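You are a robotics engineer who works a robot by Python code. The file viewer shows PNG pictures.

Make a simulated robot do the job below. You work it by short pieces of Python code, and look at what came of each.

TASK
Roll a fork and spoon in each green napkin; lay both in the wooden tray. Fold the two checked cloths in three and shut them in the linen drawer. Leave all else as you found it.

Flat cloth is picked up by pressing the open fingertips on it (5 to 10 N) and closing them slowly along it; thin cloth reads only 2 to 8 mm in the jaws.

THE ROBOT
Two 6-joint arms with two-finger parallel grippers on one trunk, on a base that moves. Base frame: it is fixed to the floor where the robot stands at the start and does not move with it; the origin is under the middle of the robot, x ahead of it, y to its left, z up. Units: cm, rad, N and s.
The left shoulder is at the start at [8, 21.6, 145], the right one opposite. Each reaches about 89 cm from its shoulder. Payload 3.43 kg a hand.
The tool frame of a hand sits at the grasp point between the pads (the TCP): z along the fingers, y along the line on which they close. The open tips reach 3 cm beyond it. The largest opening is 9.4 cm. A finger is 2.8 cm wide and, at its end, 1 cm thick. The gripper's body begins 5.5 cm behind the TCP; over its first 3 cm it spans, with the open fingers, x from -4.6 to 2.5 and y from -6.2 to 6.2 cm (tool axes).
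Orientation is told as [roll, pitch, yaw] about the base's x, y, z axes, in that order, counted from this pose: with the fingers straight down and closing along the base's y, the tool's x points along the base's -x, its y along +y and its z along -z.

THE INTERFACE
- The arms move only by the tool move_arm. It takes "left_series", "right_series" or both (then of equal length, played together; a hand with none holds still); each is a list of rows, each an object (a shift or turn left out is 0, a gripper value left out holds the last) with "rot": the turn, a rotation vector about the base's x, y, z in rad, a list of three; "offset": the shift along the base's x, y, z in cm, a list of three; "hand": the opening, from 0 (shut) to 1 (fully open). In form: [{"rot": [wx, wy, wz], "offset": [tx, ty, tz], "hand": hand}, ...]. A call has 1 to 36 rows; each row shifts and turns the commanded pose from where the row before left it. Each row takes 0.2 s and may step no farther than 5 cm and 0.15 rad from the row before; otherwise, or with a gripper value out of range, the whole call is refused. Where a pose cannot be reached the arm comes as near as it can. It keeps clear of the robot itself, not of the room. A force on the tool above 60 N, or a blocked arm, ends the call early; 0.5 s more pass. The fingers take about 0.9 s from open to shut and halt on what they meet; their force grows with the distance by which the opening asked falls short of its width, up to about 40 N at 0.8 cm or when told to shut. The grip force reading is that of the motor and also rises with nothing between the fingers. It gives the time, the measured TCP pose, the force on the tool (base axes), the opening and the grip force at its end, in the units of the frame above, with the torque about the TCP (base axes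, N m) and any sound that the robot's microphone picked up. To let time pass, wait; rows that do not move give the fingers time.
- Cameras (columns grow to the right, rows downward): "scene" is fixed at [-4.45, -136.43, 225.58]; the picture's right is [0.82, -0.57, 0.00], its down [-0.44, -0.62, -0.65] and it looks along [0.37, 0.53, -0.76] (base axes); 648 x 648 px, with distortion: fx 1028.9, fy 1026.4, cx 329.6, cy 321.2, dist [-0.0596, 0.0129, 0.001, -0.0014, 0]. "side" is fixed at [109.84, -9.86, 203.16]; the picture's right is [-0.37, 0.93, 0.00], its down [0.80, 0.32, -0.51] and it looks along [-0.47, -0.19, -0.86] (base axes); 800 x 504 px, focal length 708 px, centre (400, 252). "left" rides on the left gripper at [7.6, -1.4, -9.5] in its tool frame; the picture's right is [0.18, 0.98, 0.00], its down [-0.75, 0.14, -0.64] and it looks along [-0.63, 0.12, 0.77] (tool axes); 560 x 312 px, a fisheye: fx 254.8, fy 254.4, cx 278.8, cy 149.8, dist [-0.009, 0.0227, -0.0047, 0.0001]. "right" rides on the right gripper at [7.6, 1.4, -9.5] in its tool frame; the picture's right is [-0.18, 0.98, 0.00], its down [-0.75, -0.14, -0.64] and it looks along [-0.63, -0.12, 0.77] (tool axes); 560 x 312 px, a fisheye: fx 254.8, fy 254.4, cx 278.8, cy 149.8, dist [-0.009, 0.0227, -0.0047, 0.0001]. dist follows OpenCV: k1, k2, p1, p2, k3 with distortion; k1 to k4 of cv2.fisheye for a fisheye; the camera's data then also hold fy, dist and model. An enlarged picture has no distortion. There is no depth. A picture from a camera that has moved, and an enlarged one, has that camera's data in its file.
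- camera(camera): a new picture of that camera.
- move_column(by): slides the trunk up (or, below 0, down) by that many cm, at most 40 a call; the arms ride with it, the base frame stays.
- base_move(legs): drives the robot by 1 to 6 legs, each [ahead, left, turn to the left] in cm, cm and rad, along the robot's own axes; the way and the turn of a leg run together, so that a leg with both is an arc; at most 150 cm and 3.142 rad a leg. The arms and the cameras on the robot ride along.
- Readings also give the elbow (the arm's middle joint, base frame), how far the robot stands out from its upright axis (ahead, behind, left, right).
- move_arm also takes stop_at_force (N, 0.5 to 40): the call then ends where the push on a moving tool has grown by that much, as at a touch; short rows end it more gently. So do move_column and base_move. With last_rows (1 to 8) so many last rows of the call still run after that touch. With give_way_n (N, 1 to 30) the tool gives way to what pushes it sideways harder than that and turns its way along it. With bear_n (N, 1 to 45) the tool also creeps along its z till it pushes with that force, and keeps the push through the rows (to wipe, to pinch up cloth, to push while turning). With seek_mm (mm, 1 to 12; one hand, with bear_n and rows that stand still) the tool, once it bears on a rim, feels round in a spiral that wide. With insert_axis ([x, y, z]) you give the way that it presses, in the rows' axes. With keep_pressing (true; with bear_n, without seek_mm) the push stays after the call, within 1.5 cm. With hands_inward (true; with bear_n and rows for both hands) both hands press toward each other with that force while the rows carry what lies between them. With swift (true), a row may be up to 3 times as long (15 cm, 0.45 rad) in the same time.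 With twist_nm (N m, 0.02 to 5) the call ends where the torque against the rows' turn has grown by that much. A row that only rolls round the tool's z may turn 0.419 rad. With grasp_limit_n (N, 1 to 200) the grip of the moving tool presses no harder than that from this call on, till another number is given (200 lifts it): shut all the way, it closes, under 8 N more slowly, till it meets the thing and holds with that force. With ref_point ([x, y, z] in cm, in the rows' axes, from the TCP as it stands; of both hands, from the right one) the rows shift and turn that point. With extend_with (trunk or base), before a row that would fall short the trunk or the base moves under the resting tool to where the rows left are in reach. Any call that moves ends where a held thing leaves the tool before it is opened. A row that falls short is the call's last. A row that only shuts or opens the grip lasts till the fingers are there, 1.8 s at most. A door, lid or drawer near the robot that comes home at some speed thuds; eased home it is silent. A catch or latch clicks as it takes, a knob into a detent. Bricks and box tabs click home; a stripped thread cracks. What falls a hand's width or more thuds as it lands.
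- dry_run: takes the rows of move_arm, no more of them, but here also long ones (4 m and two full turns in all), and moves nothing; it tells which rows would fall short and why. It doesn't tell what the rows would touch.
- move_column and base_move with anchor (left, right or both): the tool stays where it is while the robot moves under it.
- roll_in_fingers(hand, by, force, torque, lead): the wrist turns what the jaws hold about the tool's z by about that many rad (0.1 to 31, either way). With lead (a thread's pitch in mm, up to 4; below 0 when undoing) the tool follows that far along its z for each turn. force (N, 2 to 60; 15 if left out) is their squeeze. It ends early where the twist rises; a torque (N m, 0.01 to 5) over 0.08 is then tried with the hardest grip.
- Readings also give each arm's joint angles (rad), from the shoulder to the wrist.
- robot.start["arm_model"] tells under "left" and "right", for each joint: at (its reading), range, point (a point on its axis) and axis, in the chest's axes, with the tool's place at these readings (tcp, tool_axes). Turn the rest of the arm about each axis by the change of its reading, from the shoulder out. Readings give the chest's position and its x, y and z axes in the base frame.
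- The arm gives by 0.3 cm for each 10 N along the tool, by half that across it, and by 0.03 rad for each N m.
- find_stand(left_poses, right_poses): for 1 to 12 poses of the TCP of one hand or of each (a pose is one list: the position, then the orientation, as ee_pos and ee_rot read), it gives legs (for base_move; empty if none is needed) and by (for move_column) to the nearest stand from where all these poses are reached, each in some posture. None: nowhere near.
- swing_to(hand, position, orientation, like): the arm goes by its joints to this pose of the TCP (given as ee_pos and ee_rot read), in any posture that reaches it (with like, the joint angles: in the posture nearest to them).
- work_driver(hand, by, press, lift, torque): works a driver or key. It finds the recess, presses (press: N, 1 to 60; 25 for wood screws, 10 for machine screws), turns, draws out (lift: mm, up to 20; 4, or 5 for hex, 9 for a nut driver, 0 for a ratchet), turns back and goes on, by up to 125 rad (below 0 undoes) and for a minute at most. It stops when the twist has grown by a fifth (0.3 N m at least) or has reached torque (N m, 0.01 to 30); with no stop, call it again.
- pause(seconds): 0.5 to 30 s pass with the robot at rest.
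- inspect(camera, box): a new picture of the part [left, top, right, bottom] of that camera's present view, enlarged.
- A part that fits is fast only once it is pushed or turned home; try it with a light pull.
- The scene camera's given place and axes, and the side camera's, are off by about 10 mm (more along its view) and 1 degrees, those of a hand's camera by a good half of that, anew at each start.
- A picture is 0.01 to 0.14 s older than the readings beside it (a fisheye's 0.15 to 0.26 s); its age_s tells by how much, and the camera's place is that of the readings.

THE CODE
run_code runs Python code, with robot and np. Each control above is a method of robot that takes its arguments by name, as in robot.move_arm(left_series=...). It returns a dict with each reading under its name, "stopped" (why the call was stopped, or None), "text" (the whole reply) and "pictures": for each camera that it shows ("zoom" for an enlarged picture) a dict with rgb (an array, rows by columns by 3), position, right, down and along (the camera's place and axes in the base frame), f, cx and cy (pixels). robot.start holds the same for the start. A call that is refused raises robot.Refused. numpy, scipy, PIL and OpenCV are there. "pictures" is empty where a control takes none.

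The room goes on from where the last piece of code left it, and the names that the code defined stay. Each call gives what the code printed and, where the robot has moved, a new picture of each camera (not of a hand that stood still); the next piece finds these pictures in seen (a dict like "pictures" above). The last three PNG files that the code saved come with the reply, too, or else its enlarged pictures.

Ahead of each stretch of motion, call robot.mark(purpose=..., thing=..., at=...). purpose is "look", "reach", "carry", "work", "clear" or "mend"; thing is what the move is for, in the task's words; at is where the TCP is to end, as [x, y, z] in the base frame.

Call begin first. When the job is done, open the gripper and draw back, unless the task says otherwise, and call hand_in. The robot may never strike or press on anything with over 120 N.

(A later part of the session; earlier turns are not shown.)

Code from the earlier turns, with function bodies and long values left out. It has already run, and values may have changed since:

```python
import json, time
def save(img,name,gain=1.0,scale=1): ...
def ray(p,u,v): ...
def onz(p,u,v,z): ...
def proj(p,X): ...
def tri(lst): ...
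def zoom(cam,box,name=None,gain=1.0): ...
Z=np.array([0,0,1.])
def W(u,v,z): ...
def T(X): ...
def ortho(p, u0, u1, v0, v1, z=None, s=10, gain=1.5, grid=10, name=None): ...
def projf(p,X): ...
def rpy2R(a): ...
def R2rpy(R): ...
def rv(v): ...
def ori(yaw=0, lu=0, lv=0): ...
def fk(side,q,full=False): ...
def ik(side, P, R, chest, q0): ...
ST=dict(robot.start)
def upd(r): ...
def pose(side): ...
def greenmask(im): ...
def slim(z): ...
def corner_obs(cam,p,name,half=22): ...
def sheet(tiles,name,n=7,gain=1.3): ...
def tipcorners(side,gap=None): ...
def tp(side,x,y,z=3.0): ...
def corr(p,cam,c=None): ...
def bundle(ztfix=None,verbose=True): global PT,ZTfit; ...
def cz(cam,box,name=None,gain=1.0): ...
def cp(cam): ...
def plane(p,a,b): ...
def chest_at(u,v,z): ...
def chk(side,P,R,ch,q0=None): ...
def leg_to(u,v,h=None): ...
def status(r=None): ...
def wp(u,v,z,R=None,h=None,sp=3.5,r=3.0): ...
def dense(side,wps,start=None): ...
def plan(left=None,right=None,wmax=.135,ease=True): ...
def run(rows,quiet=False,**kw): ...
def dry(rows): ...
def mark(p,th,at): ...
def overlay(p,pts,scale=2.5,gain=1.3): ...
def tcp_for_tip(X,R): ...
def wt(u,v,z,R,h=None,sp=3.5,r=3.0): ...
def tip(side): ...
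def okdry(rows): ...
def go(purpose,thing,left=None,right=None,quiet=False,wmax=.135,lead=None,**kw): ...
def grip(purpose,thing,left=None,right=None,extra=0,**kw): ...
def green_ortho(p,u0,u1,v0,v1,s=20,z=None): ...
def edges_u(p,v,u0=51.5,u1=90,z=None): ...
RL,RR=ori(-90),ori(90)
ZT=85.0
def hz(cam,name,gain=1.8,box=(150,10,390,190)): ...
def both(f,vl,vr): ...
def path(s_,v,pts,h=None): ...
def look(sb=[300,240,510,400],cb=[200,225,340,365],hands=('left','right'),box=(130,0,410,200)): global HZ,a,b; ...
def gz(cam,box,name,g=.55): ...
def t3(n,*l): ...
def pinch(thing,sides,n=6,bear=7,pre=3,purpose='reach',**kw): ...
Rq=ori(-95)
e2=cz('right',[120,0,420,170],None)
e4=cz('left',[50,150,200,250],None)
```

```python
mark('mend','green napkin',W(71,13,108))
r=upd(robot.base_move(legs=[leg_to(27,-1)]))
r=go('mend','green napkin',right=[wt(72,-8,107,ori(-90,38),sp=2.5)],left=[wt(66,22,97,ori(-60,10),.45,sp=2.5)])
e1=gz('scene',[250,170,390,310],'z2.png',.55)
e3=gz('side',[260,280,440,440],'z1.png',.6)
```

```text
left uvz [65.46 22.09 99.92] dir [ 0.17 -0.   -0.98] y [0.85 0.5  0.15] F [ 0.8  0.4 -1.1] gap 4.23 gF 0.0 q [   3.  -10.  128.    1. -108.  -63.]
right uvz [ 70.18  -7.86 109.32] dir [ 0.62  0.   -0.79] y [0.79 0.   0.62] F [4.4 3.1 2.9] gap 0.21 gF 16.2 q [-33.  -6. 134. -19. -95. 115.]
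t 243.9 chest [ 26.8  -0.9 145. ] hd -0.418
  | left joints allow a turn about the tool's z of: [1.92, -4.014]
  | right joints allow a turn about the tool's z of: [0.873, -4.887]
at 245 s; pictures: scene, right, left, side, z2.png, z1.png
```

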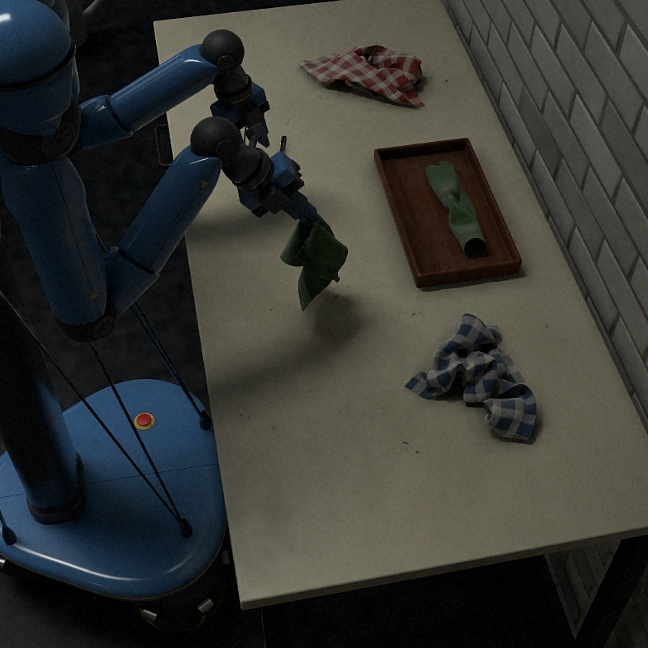

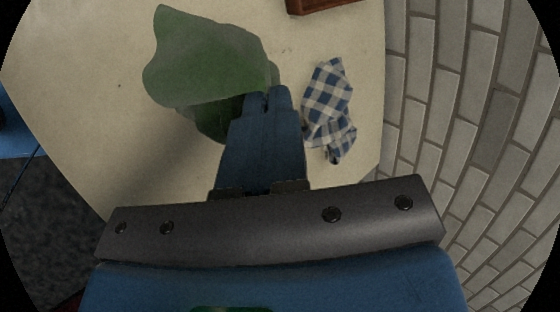

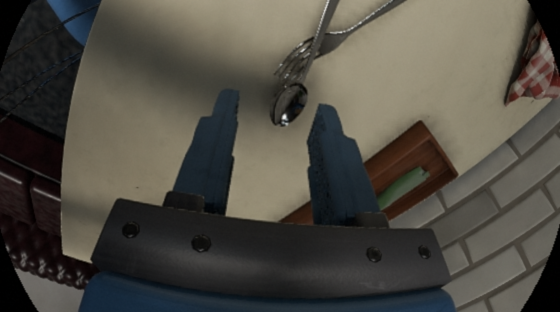

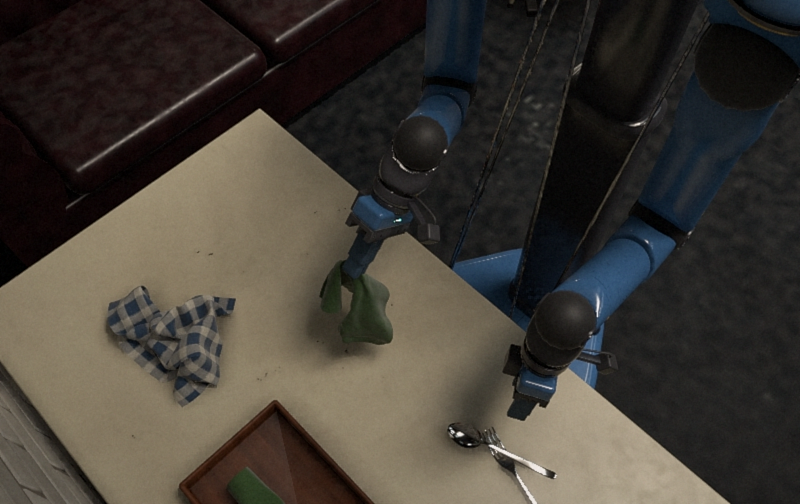

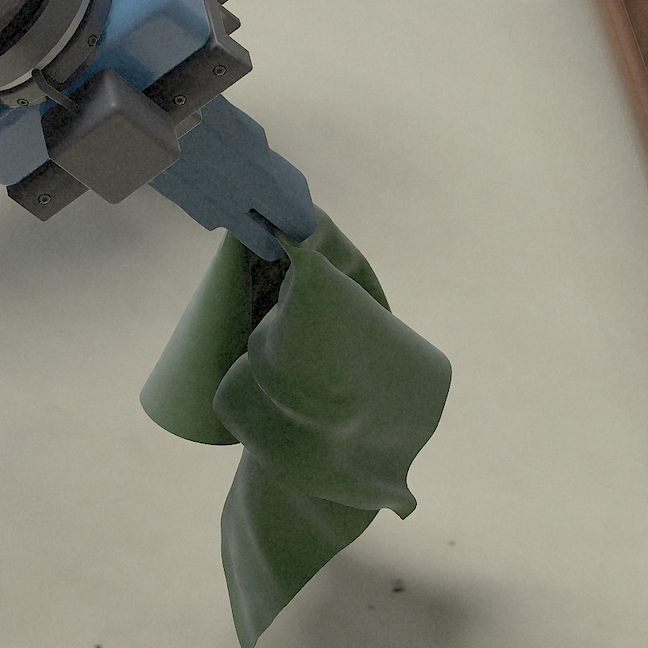

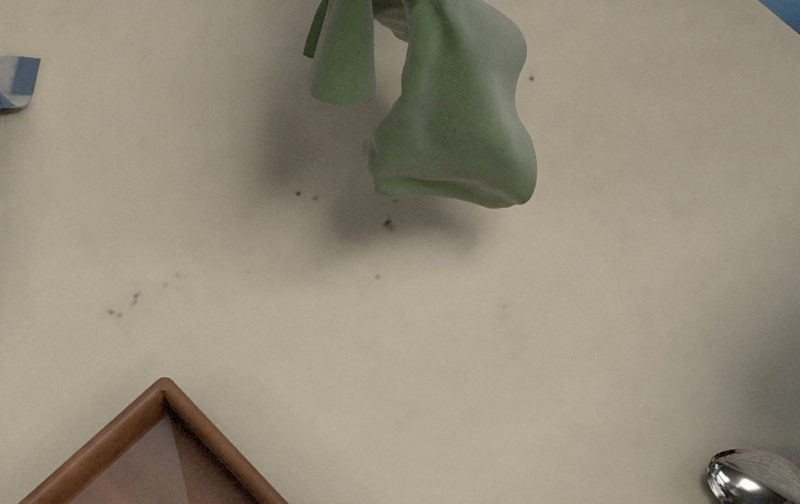

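```python
r=go('mend','green napkin',right=[wt(78,-6,104,ori(0,22),sp=2.5,r=2),wt(77,-6,100,ori(0,15),sp=1.5,r=2),wt(70,-6,94,ori(0,5),sp=1.6,r=2),wt(64,-6,89,ori(0,0),sp=1.5)])
e1=gz('scene',[250,230,390,370],'z2.png',.55)
e3=gz('side',[290,240,490,400],'z1.png',.6)
```

```text
left uvz [65.48 22.13 99.9 ] dir [ 0.17 -0.   -0.98] y [0.85 0.5  0.15] F [ 0.3  0.7 -0.7] gap 4.23 gF 0.1 q [   3.  -10.  128.    1. -108.  -63.]
right uvz [63.96 -5.93 91.99] dir [ 0. -0. -1.] y [-0.  1. -0.] F [3.4 0.3 2.1] gap 0.21 gF 16.0 q [ -30.   -3.  107.   -0. -104.   29.]
t 250.5 chest [ 26.8  -0.9 145. ] hd -0.418
  | right joints allow a turn about the tool's z of: [2.443, -3.491]
at 251 s; pictures: scene, right, side, z2.png, z1.png
```

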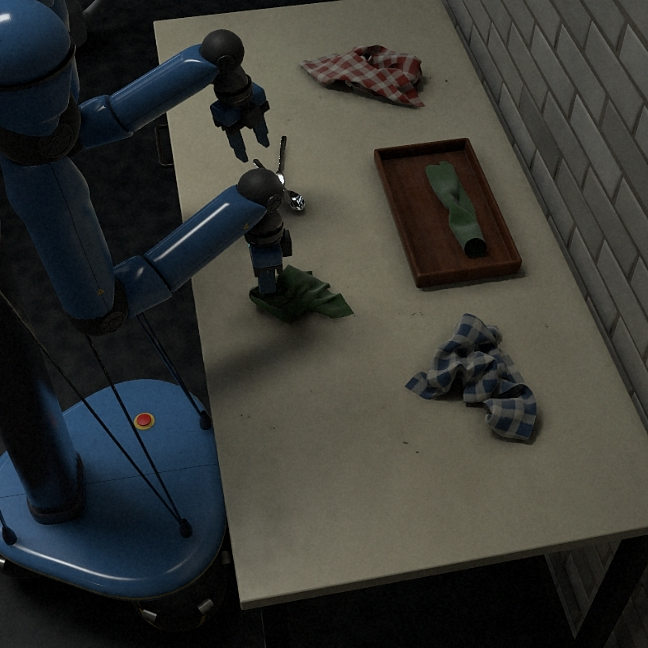

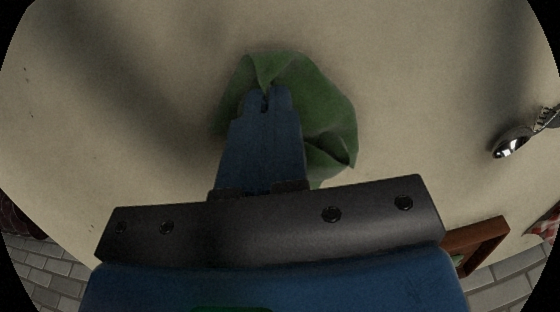

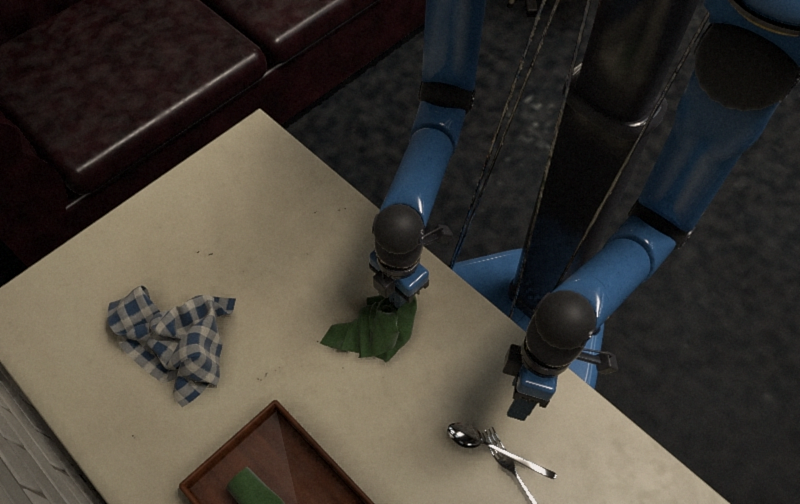

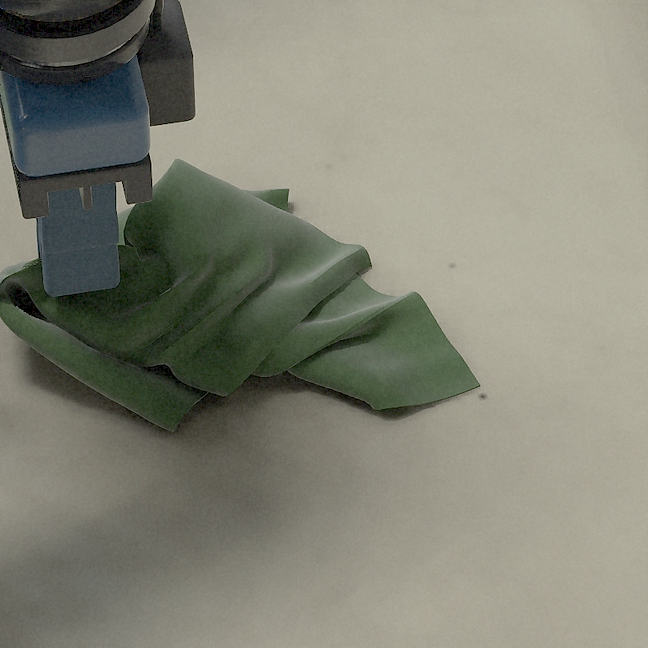

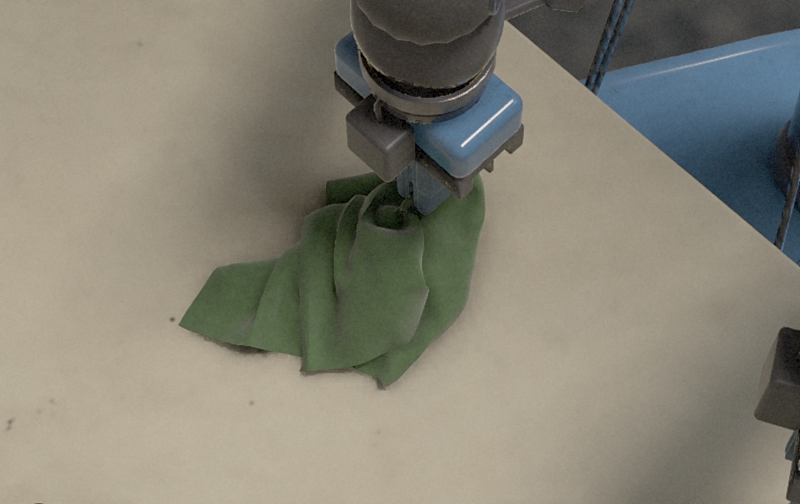

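```python
r=grip('mend','green napkin',right=.36,quiet=True)
r=go('mend','green napkin',right=[wt(64.5,-7,94,ori(0),sp=2.5,r=2),wt(77,-22,93,ori(50),.34,sp=3)],left=[wt(68,18,96,ori(-65,5),.4,sp=2.5),wt(72,10,93,ori(-80),.34,sp=2.5)])
e1=gz('scene',[235,240,375,350],'z2.png',.55)
e3=gz('side',[305,275,435,375],'z1.png',.6)
e2=cz('left',[150,60,400,220],None);e4=cz('right',[280,0,500,170],None)
save(np.hstack([255*(e2['rgb']/255.)**.6,255*(e4['rgb']/255.)**.6]),'z3.png')
```

```text
left uvz [72.    9.99 95.96] dir [-0.    0.01 -1.  ] y [0.99 0.17 0.  ] F [0.8 0.5 0. ] gap 3.33 gF 0.0 q [ -16.    6.  104.   -0. -110.  -64.]
right uvz [ 77.01 -22.03  95.94] dir [ 0.  0. -1.] y [-0.77  0.64  0.  ] F [1.7 1.2 3.3] gap 3.1 gF 0.0 q [  -1.   12.   96.    0. -108.  -50.]
t 253.9 chest [ 26.8  -0.9 145. ] hd -0.418
  | left joints allow a turn about the tool's z of: [1.745, -4.014]
  | right joints allow a turn about the tool's z of: [3.84, -2.094]
at 254 s; pictures: scene, right, left, side, z2.png, z1.png, z3.png
```

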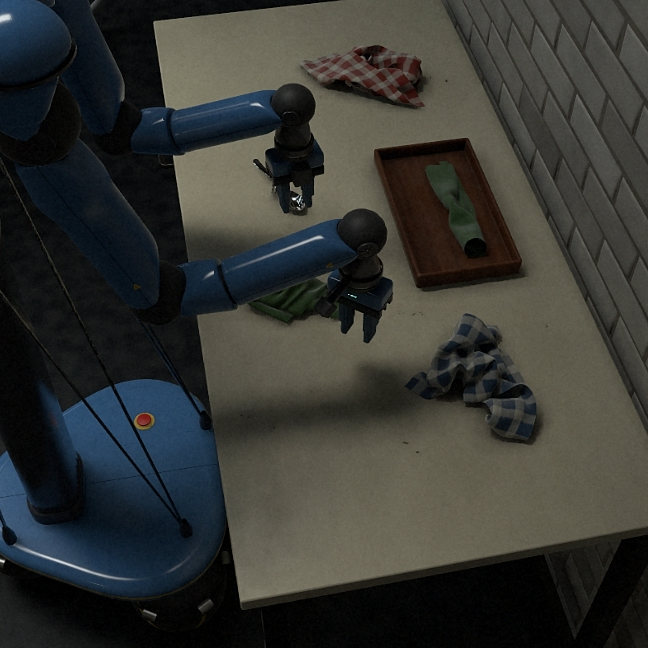

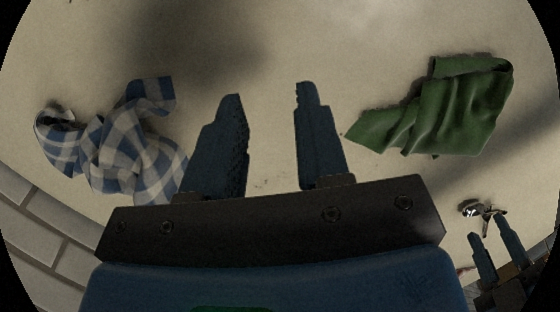

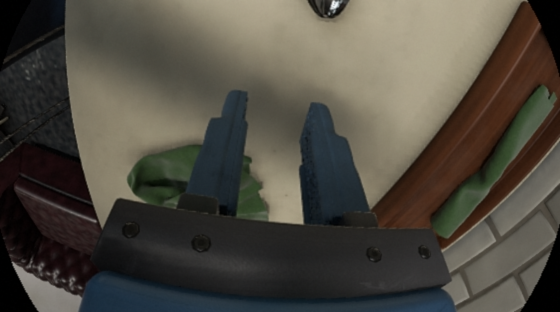

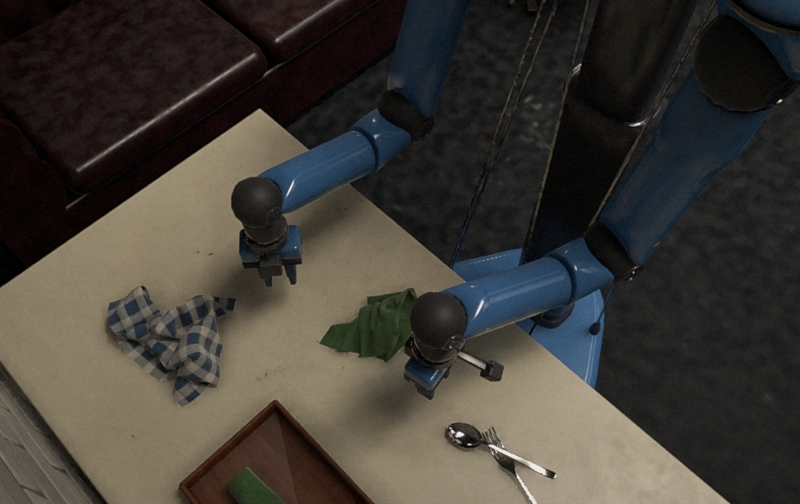

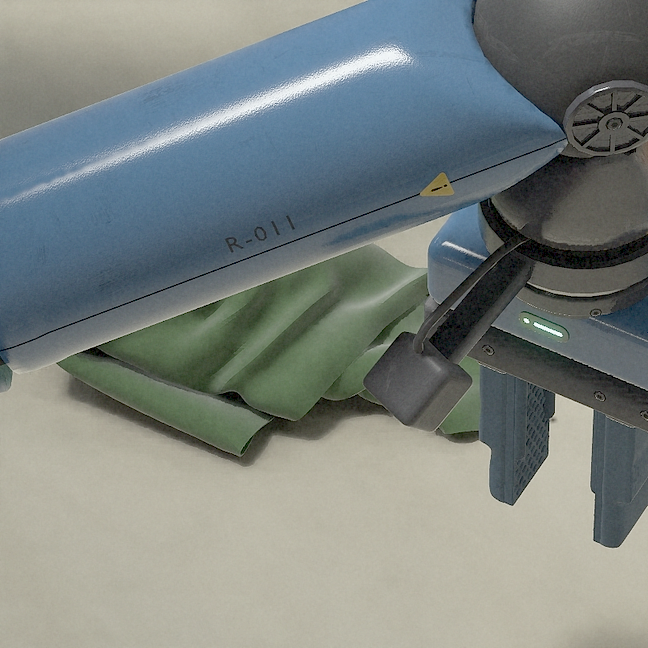

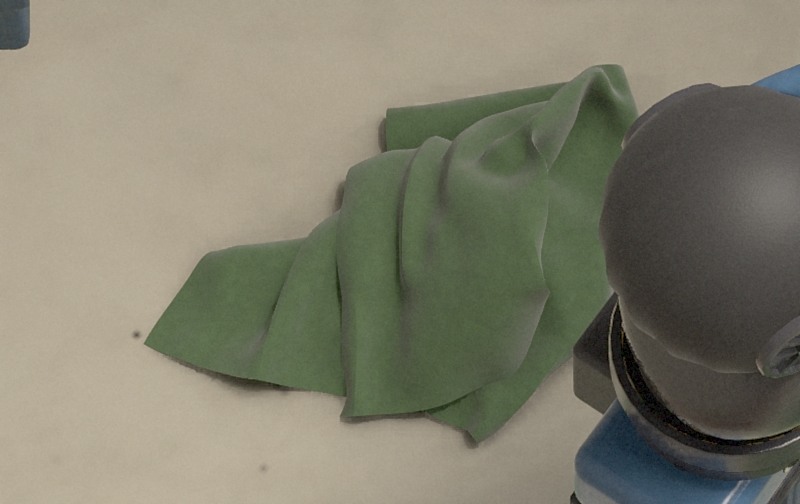

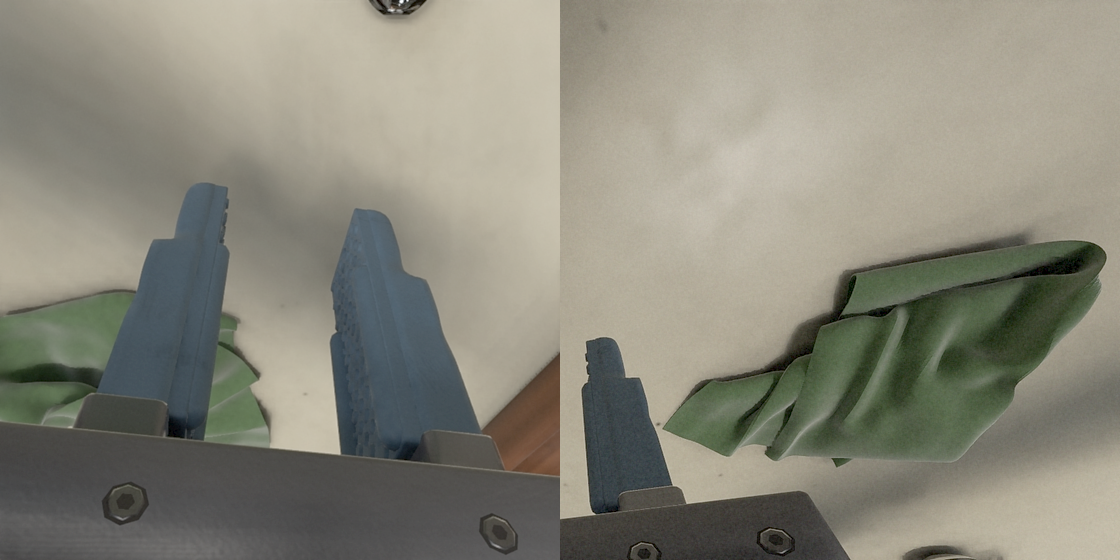

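```python
t3('C1',(e3,145,343),(e4,103,426))
t3('C2',(e3,343,418),(e4,214,461),(e2,258,377))
t3('C3',(e3,478,443),(e4,277,466),(e2,238,320))
t3('edge kink',(e3,548,293),(e4,400,460))
t3('C1 left',(e3,255,377),(e4,168,457))
t3('C1 right',(e3,208,253),(e4,145,382))
ims=[ortho(p_,56,86,-22,8,z=ZT+.4,s=24,gain=g,grid=2) for p_,g in((e3,2.4),(e4,2.4))]
save(np.hstack(ims),'o1.png')
```

```text
C1 [ 78.7 -11.4  84.8] [0.05, 0.05]
C2 [75.6 -4.  85.4] [0.26, 0.16, 0.17]
C3 [73.1 -0.1 85.4] [0.07, 0.04, 0.05]
edge kink [68.5 -1.1 89.6] [0.24, 0.24]
C1 left [77.1 -7.2 86.1] [0.01, 0.01]
C1 right [ 74.8 -12.2  85.2] [0.05, 0.05]
at 254 s; pictures: o1.png
```

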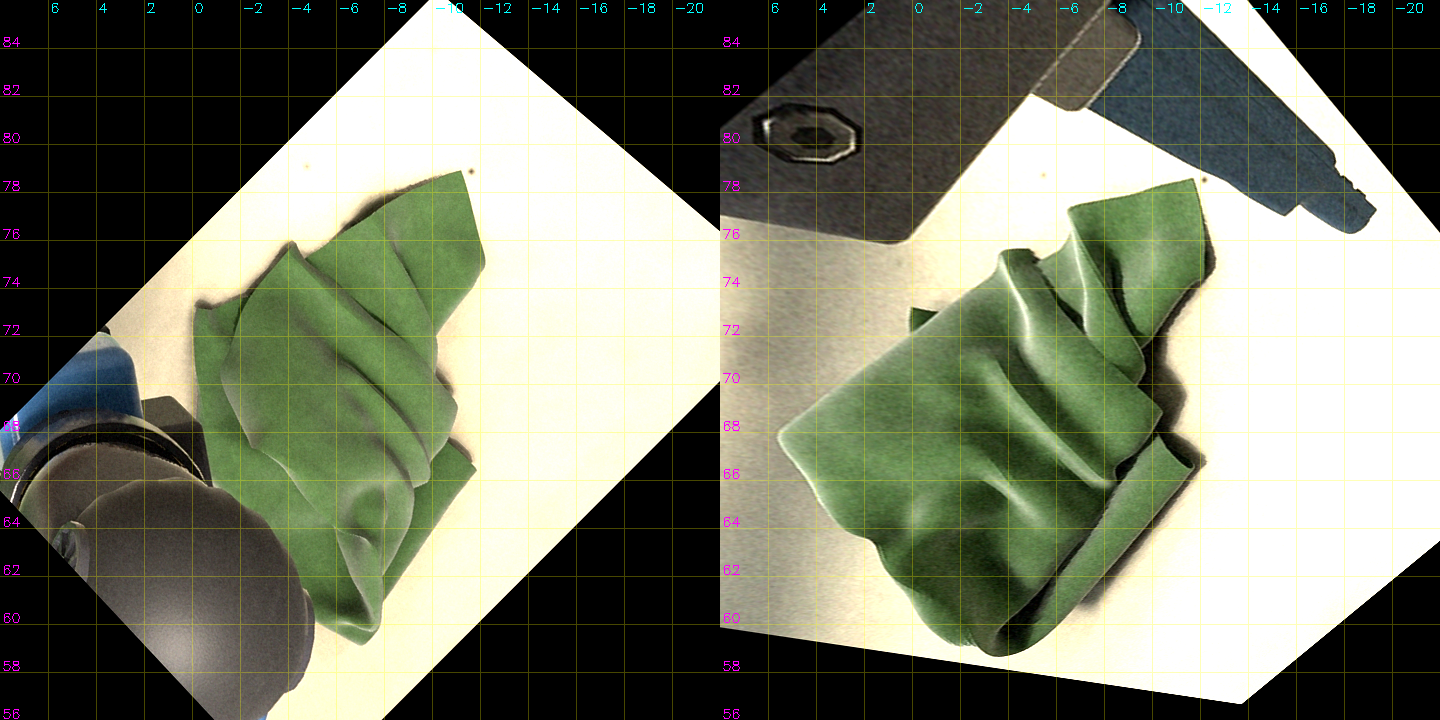

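```python
Rc1=ori(59)
r=go('mend','green napkin',right=[wt(77.2,-11.5,89.5,Rc1,.34,sp=2.5,r=1.5),wt(77.1,-10.45,85.4,Rc1,sp=1.3)],quiet=True)
r=pinch('green napkin',['right'],n=4,purpose='mend',grasp_limit_n=15)
assert ST['right_finger_gap']>.1
r=go('mend','green napkin',right=[wt(76,-11,96,ori(50,10),sp=2.5),wt(74,-12,112,ori(20,45),sp=3),wt(73,-12,125,ori(0,70),sp=3)])
e1=gz('scene',[255,130,415,330],'z2.png',.55)
e3=gz('side',[260,200,440,380],'z1.png',.6)
```

```text
left uvz [71.95  9.97 96.05] dir [ 0.    0.01 -1.  ] y [0.98 0.17 0.  ] F [ 0.4 -0.   0.1] gap 3.33 gF 0.0 q [ -16.    6.  104.   -0. -110.  -64.]
right uvz [ 77.15 -10.42  88.15] dir [-0. -0. -1.] y [-0.86  0.52  0.  ] F [ 2.3 -1.2  7.4] gap 0.21 gF 17.2 q [-16.  14.  79.  -0. -93. -43.]
t 264.5 chest [ 26.7  -0.9 145. ] hd -0.418
  | left_mean force: [0.42, -0.07, 0.08]
  | right_mean force: [1.84, -0.8, 6.63]
  | right joints allow a turn about the tool's z of: [3.665, -2.269]
Traceback (most recent call last):
  File "code75", line 6, in <module>
    r=go('mend','green napkin',right=[wt(76,-11,96,ori(50,10),sp=2.5),wt(74,-12,112,ori(20,45),sp=3),wt(73,-12,125,ori(0,70),sp=3)])
  File "code14", line 9, in go
    rows=plan(left,right,wmax); okdry(rows)
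                                ~~~~~^^^^^^
  File "code14", line 6, in okdry
    if 'short' in r['text'] and 'would fall short' in r['text']: raise RuntimeError(r['text'])
                                                                 ^^^^^^^^^^^^^^^^^^^^^^^^^^^^^
RuntimeError: right hand would fall short: row 13, 14, 15, 16 (row 13: joint 3 at its end (1 is at the shoulder); short by 0.9 cm and 0.035 rad; no clear posture reaches the last pose from here; it does with the base -10.0 cm ahead and 0.0 to the left; it does with the tool turned by [-0.175, 0.07, -0.489] rad about the base axes; with extend_with the robot looks for a place from which the rows are in reach)
at 265 s; pictures: scene, right, side
```

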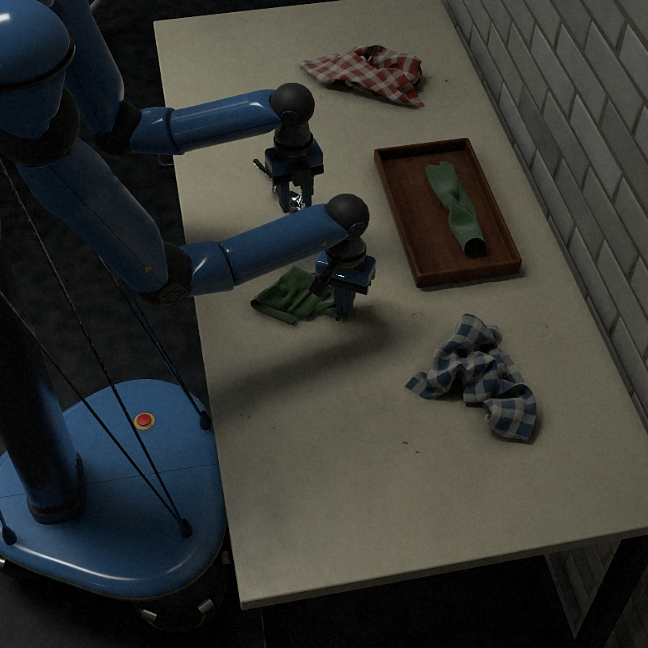

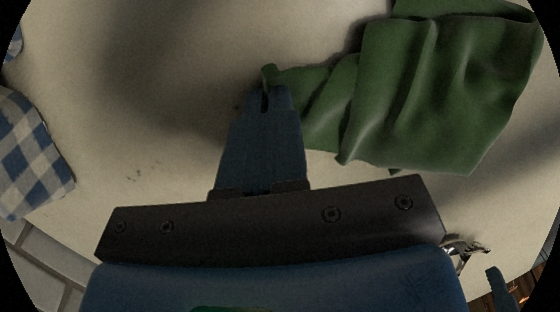

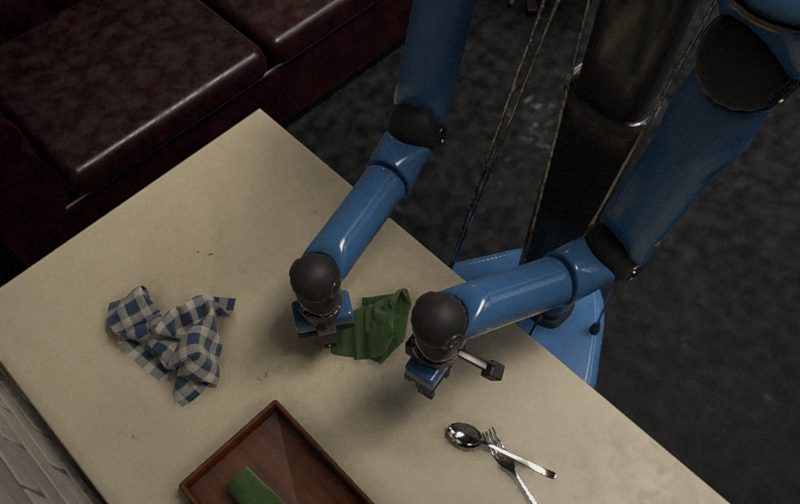

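```python
def trial(left=None,right=None):
    rows=plan(left,right); r=robot.dry_run(**{s_+'_series':v[:36] for s_,v in rows.items()}); return len(next(iter(rows.values()))),r['text'][:260]
w=[wt(77,-11,96,ori(55,10),sp=2.5),wt(78,-11,112,ori(45,48),sp=3),wt(80,-11,123,ori(40,72),sp=3)]
print(trial(right=w))
r=go('mend','green napkin',right=w)
e1=gz('scene',[275,130,455,330],'z2.png',.55)
e3=gz('side',[230,230,410,410],'z1.png',.6)
```

```text
(14, 'every row is in reach')
left uvz [72.01  9.96 96.01] dir [-0.    0.01 -1.  ] y [0.98 0.17 0.  ] F [ 0.6 -0.3 -0.1] gap 3.33 gF 0.1 q [ -16.    6.  104.   -0. -110.  -64.]
right uvz [ 77.13 -11.05 123.66] dir [ 0.95 -0.   -0.31] y [-0.2   0.77 -0.61] F [3.3 1.8 1.6] gap 0.21 gF 17.3 q [-27.  -3. 142. -27. -71. -22.]
t 267.9 chest [ 26.8  -0.9 145. ] hd -0.418
  | right joints allow a turn about the tool's z of: [3.316, -2.618]
at 269 s; pictures: scene, right, side, z2.png, z1.png
```

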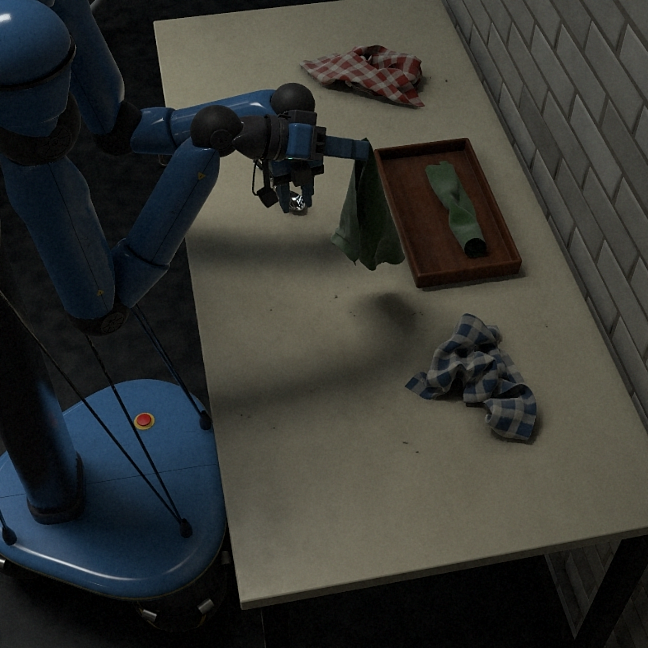

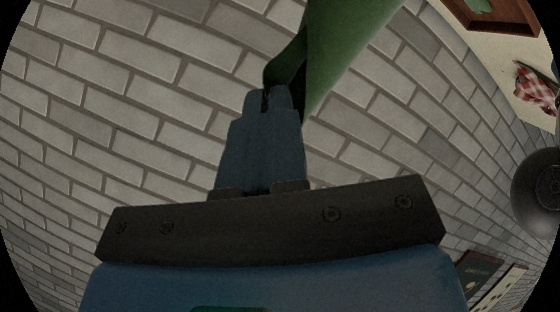

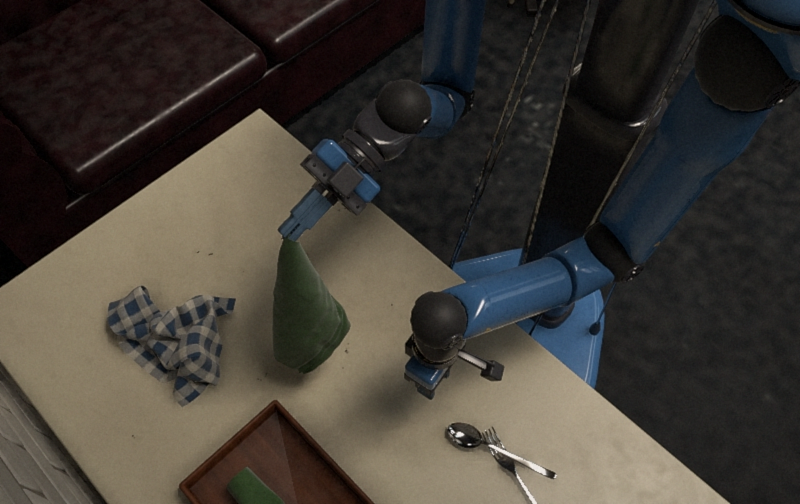

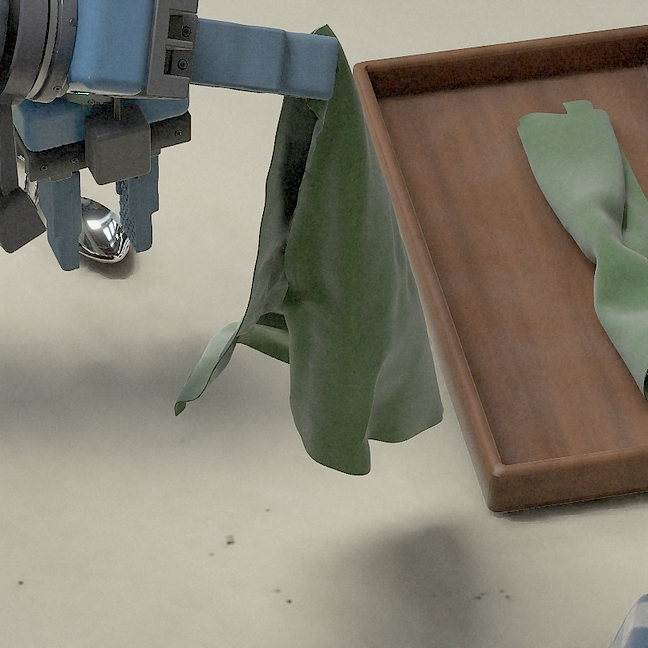

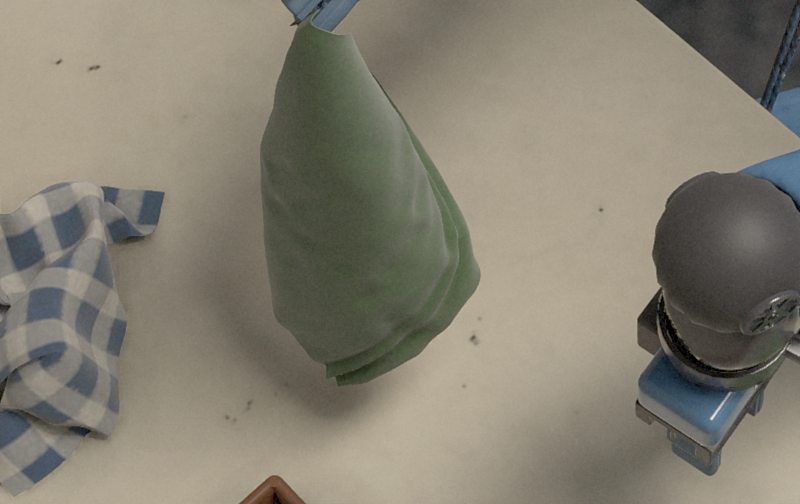

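```python
e1=gz('scene',[320,180,420,280],'z2.png',.5)
e3=gz('side',[260,290,370,385],'z1.png',.55)
e4=cz('right',[250,0,560,120],None);e2=cz('left',[0,120,280,312],None)
save(np.hstack([255*(e2['rgb']/255.)**.6,255*(e4['rgb']/255.)**.6]),'z3.png')
```

```text
at 272 s; pictures: z2.png, z1.png, z3.png
```

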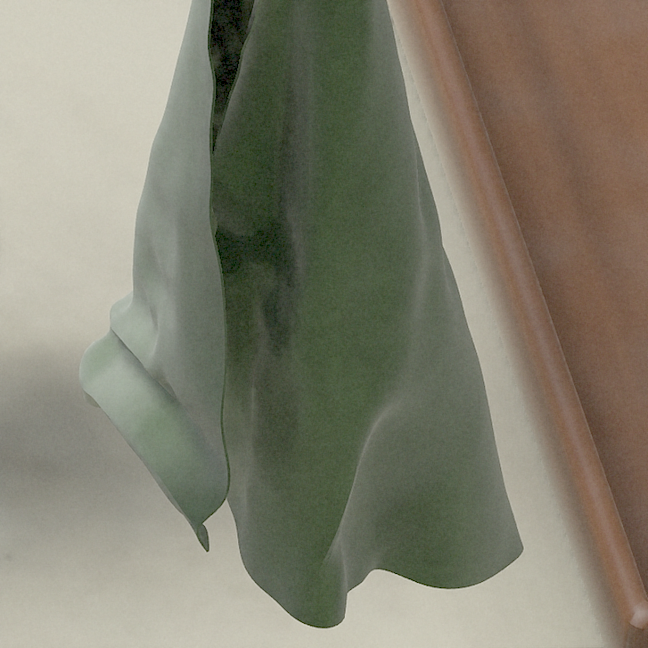

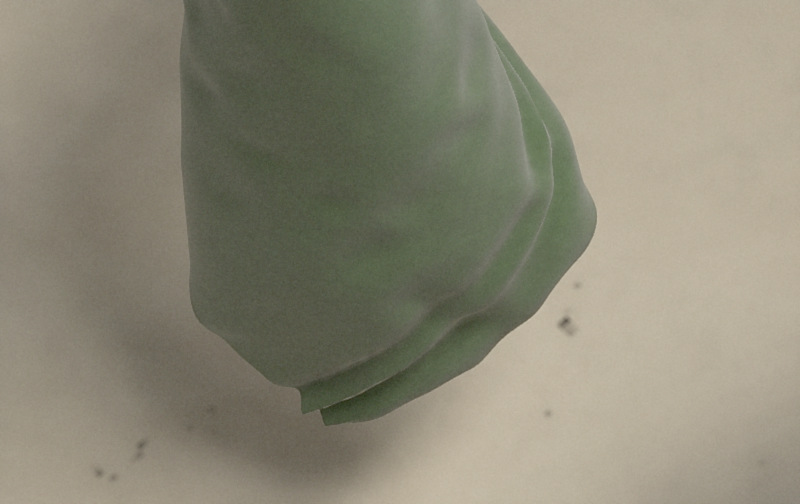

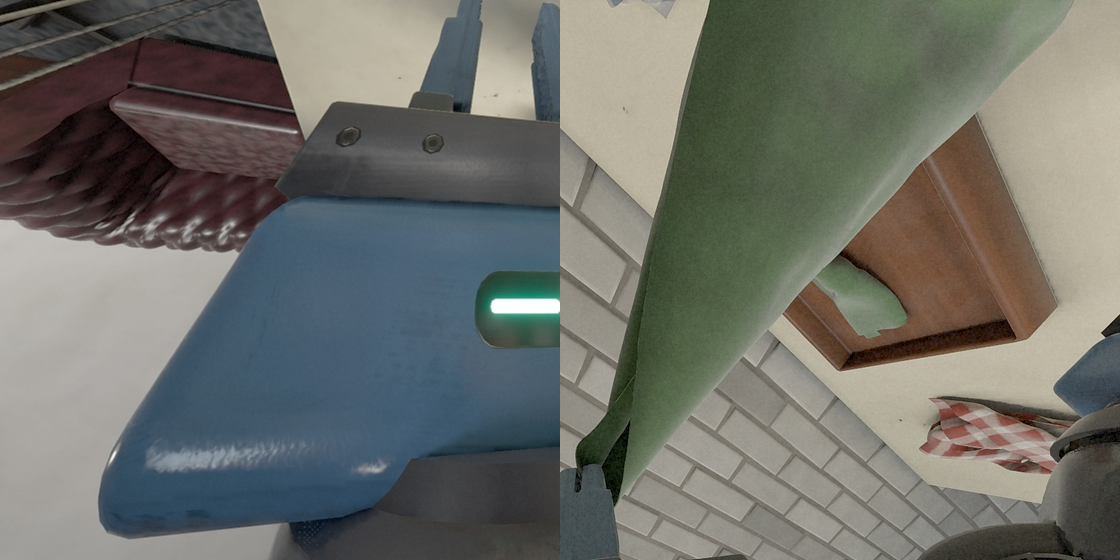

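```python
e1=gz('scene',[310,130,460,280],'z2.png',.5)
e3=gz('side',[240,230,400,390],'z1.png',.55)
e4=cz('right',[150,0,560,200],None);save(255*(e4['rgb']/255.)**.6,'z3.png',1,1.5)
```

```text
at 272 s; pictures: z2.png, z1.png, z3.png
```

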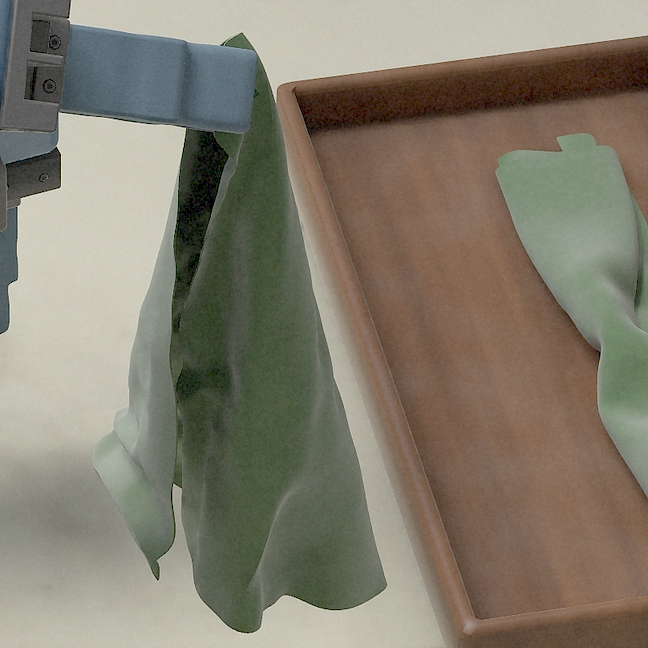

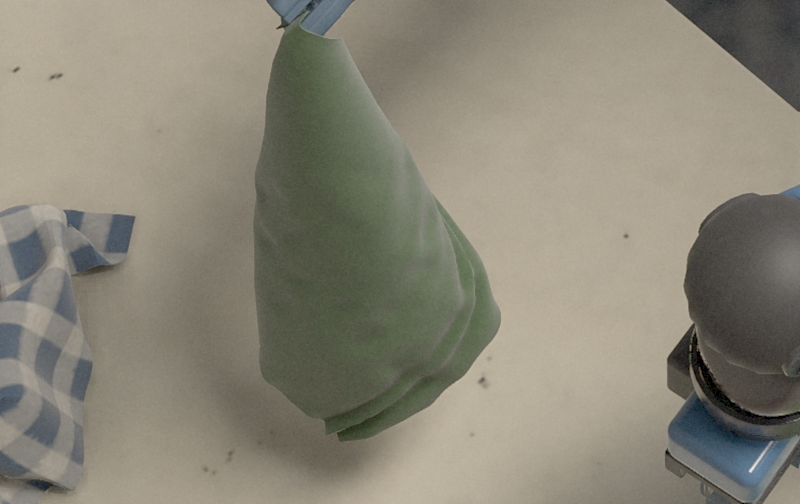

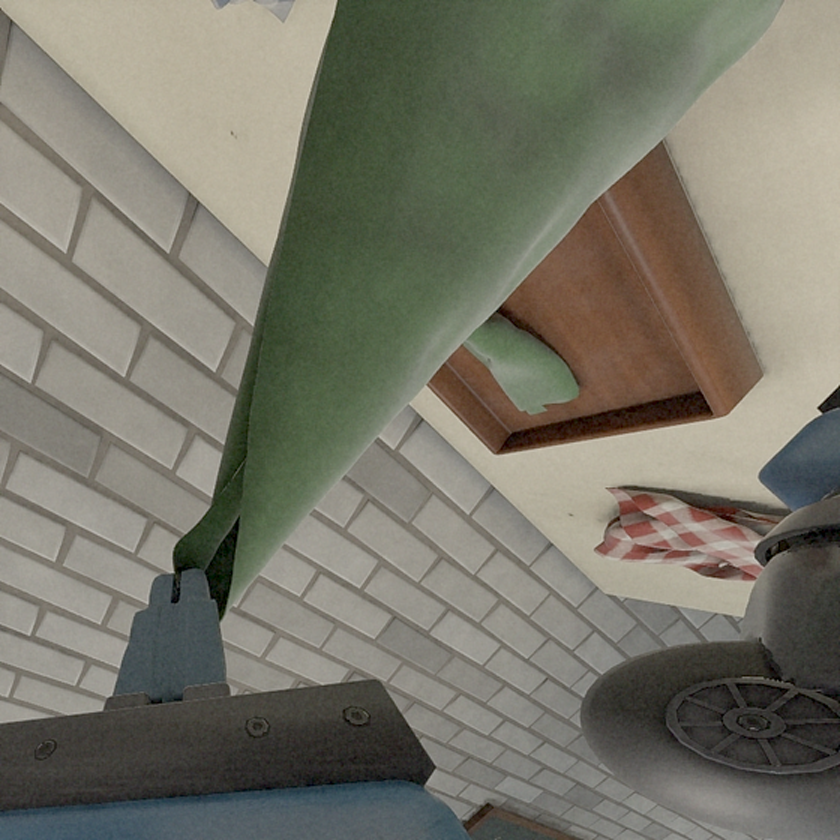

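```python
wl=[wt(67,4,99,ori(-40,25),.5,sp=3),wt(62,-1,102,ori(0,58),.55,sp=3)]
wr=[wt(80.5,-11,123,ori(70,72),sp=3),wt(81,-11,123,ori(100,72),sp=3)]
print(trial(wl,wr))
r=go('mend','green napkin',left=wl,right=wr,lead='left')
time.sleep(2)
e1=gz('scene',[290,130,450,290],'z2.png',.5)
e3=gz('side',[240,230,420,390],'z1.png',.55)
e2=gz('left',[130,0,430,200],'z3.png',.6)
```

```text
(14, "left hand would fall short: row 13, 14 (row 13: the arm would meet the robot's body; short by 1.2 cm and 0.14 rad; no clear posture reaches the last pose from here; it does with the base -10.0 cm ahead and 0.0 to the left; it does with the tool turned by [-0.0")
Traceback (most recent call last):
  File "code79", line 5, in <module>
    r=go('mend','green napkin',left=wl,right=wr,lead='left')
  File "code14", line 9, in go
    rows=plan(left,right,wmax); okdry(rows)
                                ~~~~~^^^^^^
  File "code14", line 6, in okdry
    if 'short' in r['text'] and 'would fall short' in r['text']: raise RuntimeError(r['text'])
                                                                 ^^^^^^^^^^^^^^^^^^^^^^^^^^^^^
RuntimeError: left hand would fall short: row 13, 14 (row 13: the arm would meet the robot's body; short by 1.2 cm and 0.14 rad; no clear posture reaches the last pose from here; it does with the base -10.0 cm ahead and 0.0 to the left; it does with the tool turned by [-0.017, 0.209, -0.157] rad about the base axes; with extend_with the robot looks for a place from which the rows are in reach)
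at 272 s; pictures: scene, side
```

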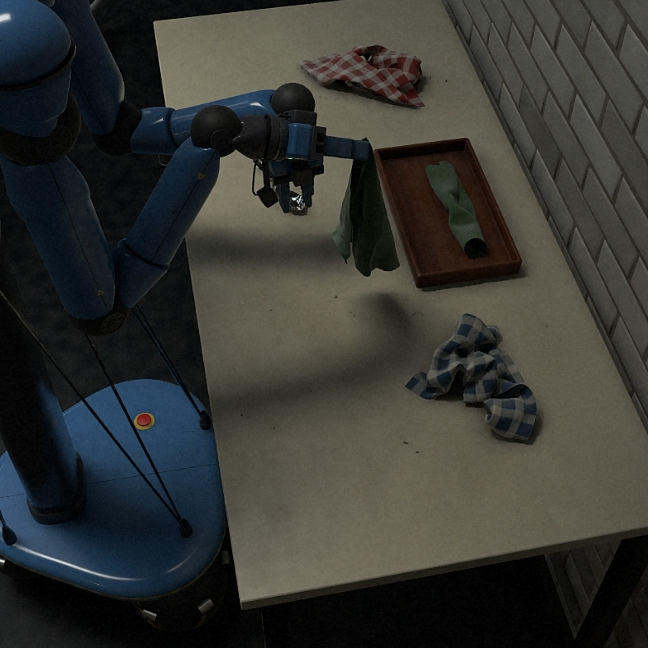

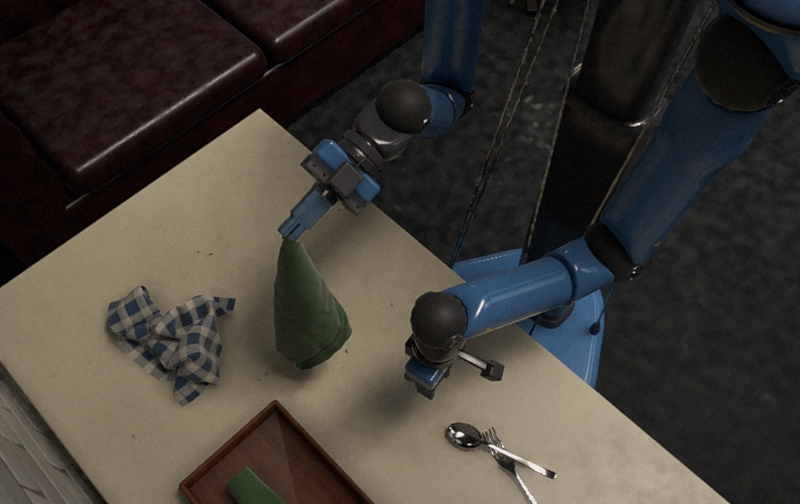

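```python
def aim(az,el,roll=0):
    # fingers point to azimuth az (deg from +u toward +v), el deg below the horizon; roll 0: closing level, camera under the hand
    R=rv(Z*np.radians(az))@ori(0,90-el)
    return R@rv(np.array([0,0,np.radians(roll)]))
wl=[wt(69,6,99,ori(-50,22,-8),.5,sp=3),wt(67,2,103,aim(-25,35),.55,sp=3)]
wr=[wt(82,-10,123.5,ori(70,72),sp=3),wt(83,-9,124,ori(100,72),sp=3)]
print(trial(wl,wr))
r=go('mend','green napkin',left=wl,right=wr,lead='left')
time.sleep(2)
e1=gz('scene',[290,115,460,285],'z2.png',.5)
e3=gz('side',[240,240,420,400],'z1.png',.55)
e2=gz('left',[130,0,430,200],'z3.png',.6)
```

```text
(12, 'every row is in reach')
left uvz [ 64.78   3.02 104.7 ] dir [ 0.74 -0.35 -0.57] y [ 0.42  0.91 -0.  ] F [-1.9  1.   0.9] gap 5.13 gF 0.0 q [-35. -28. 134. -11. -52.  13.]
right uvz [ 80.1   -8.99 124.92] dir [ 0.95 -0.   -0.3 ] y [-0.3  -0.18 -0.94] F [3.2 1.1 1.8] gap 0.21 gF 17.1 q [-28.   4. 137. -28. -72. -82.]
t 275.3 chest [ 26.8  -0.9 145. ] hd -0.418
  | left joints allow a turn about the tool's z of: [3.142, -2.793]
  | right joints allow a turn about the tool's z of: [4.363, -1.571]
at 279 s; pictures: scene, right, left, side, z2.png, z1.png, z3.png
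```

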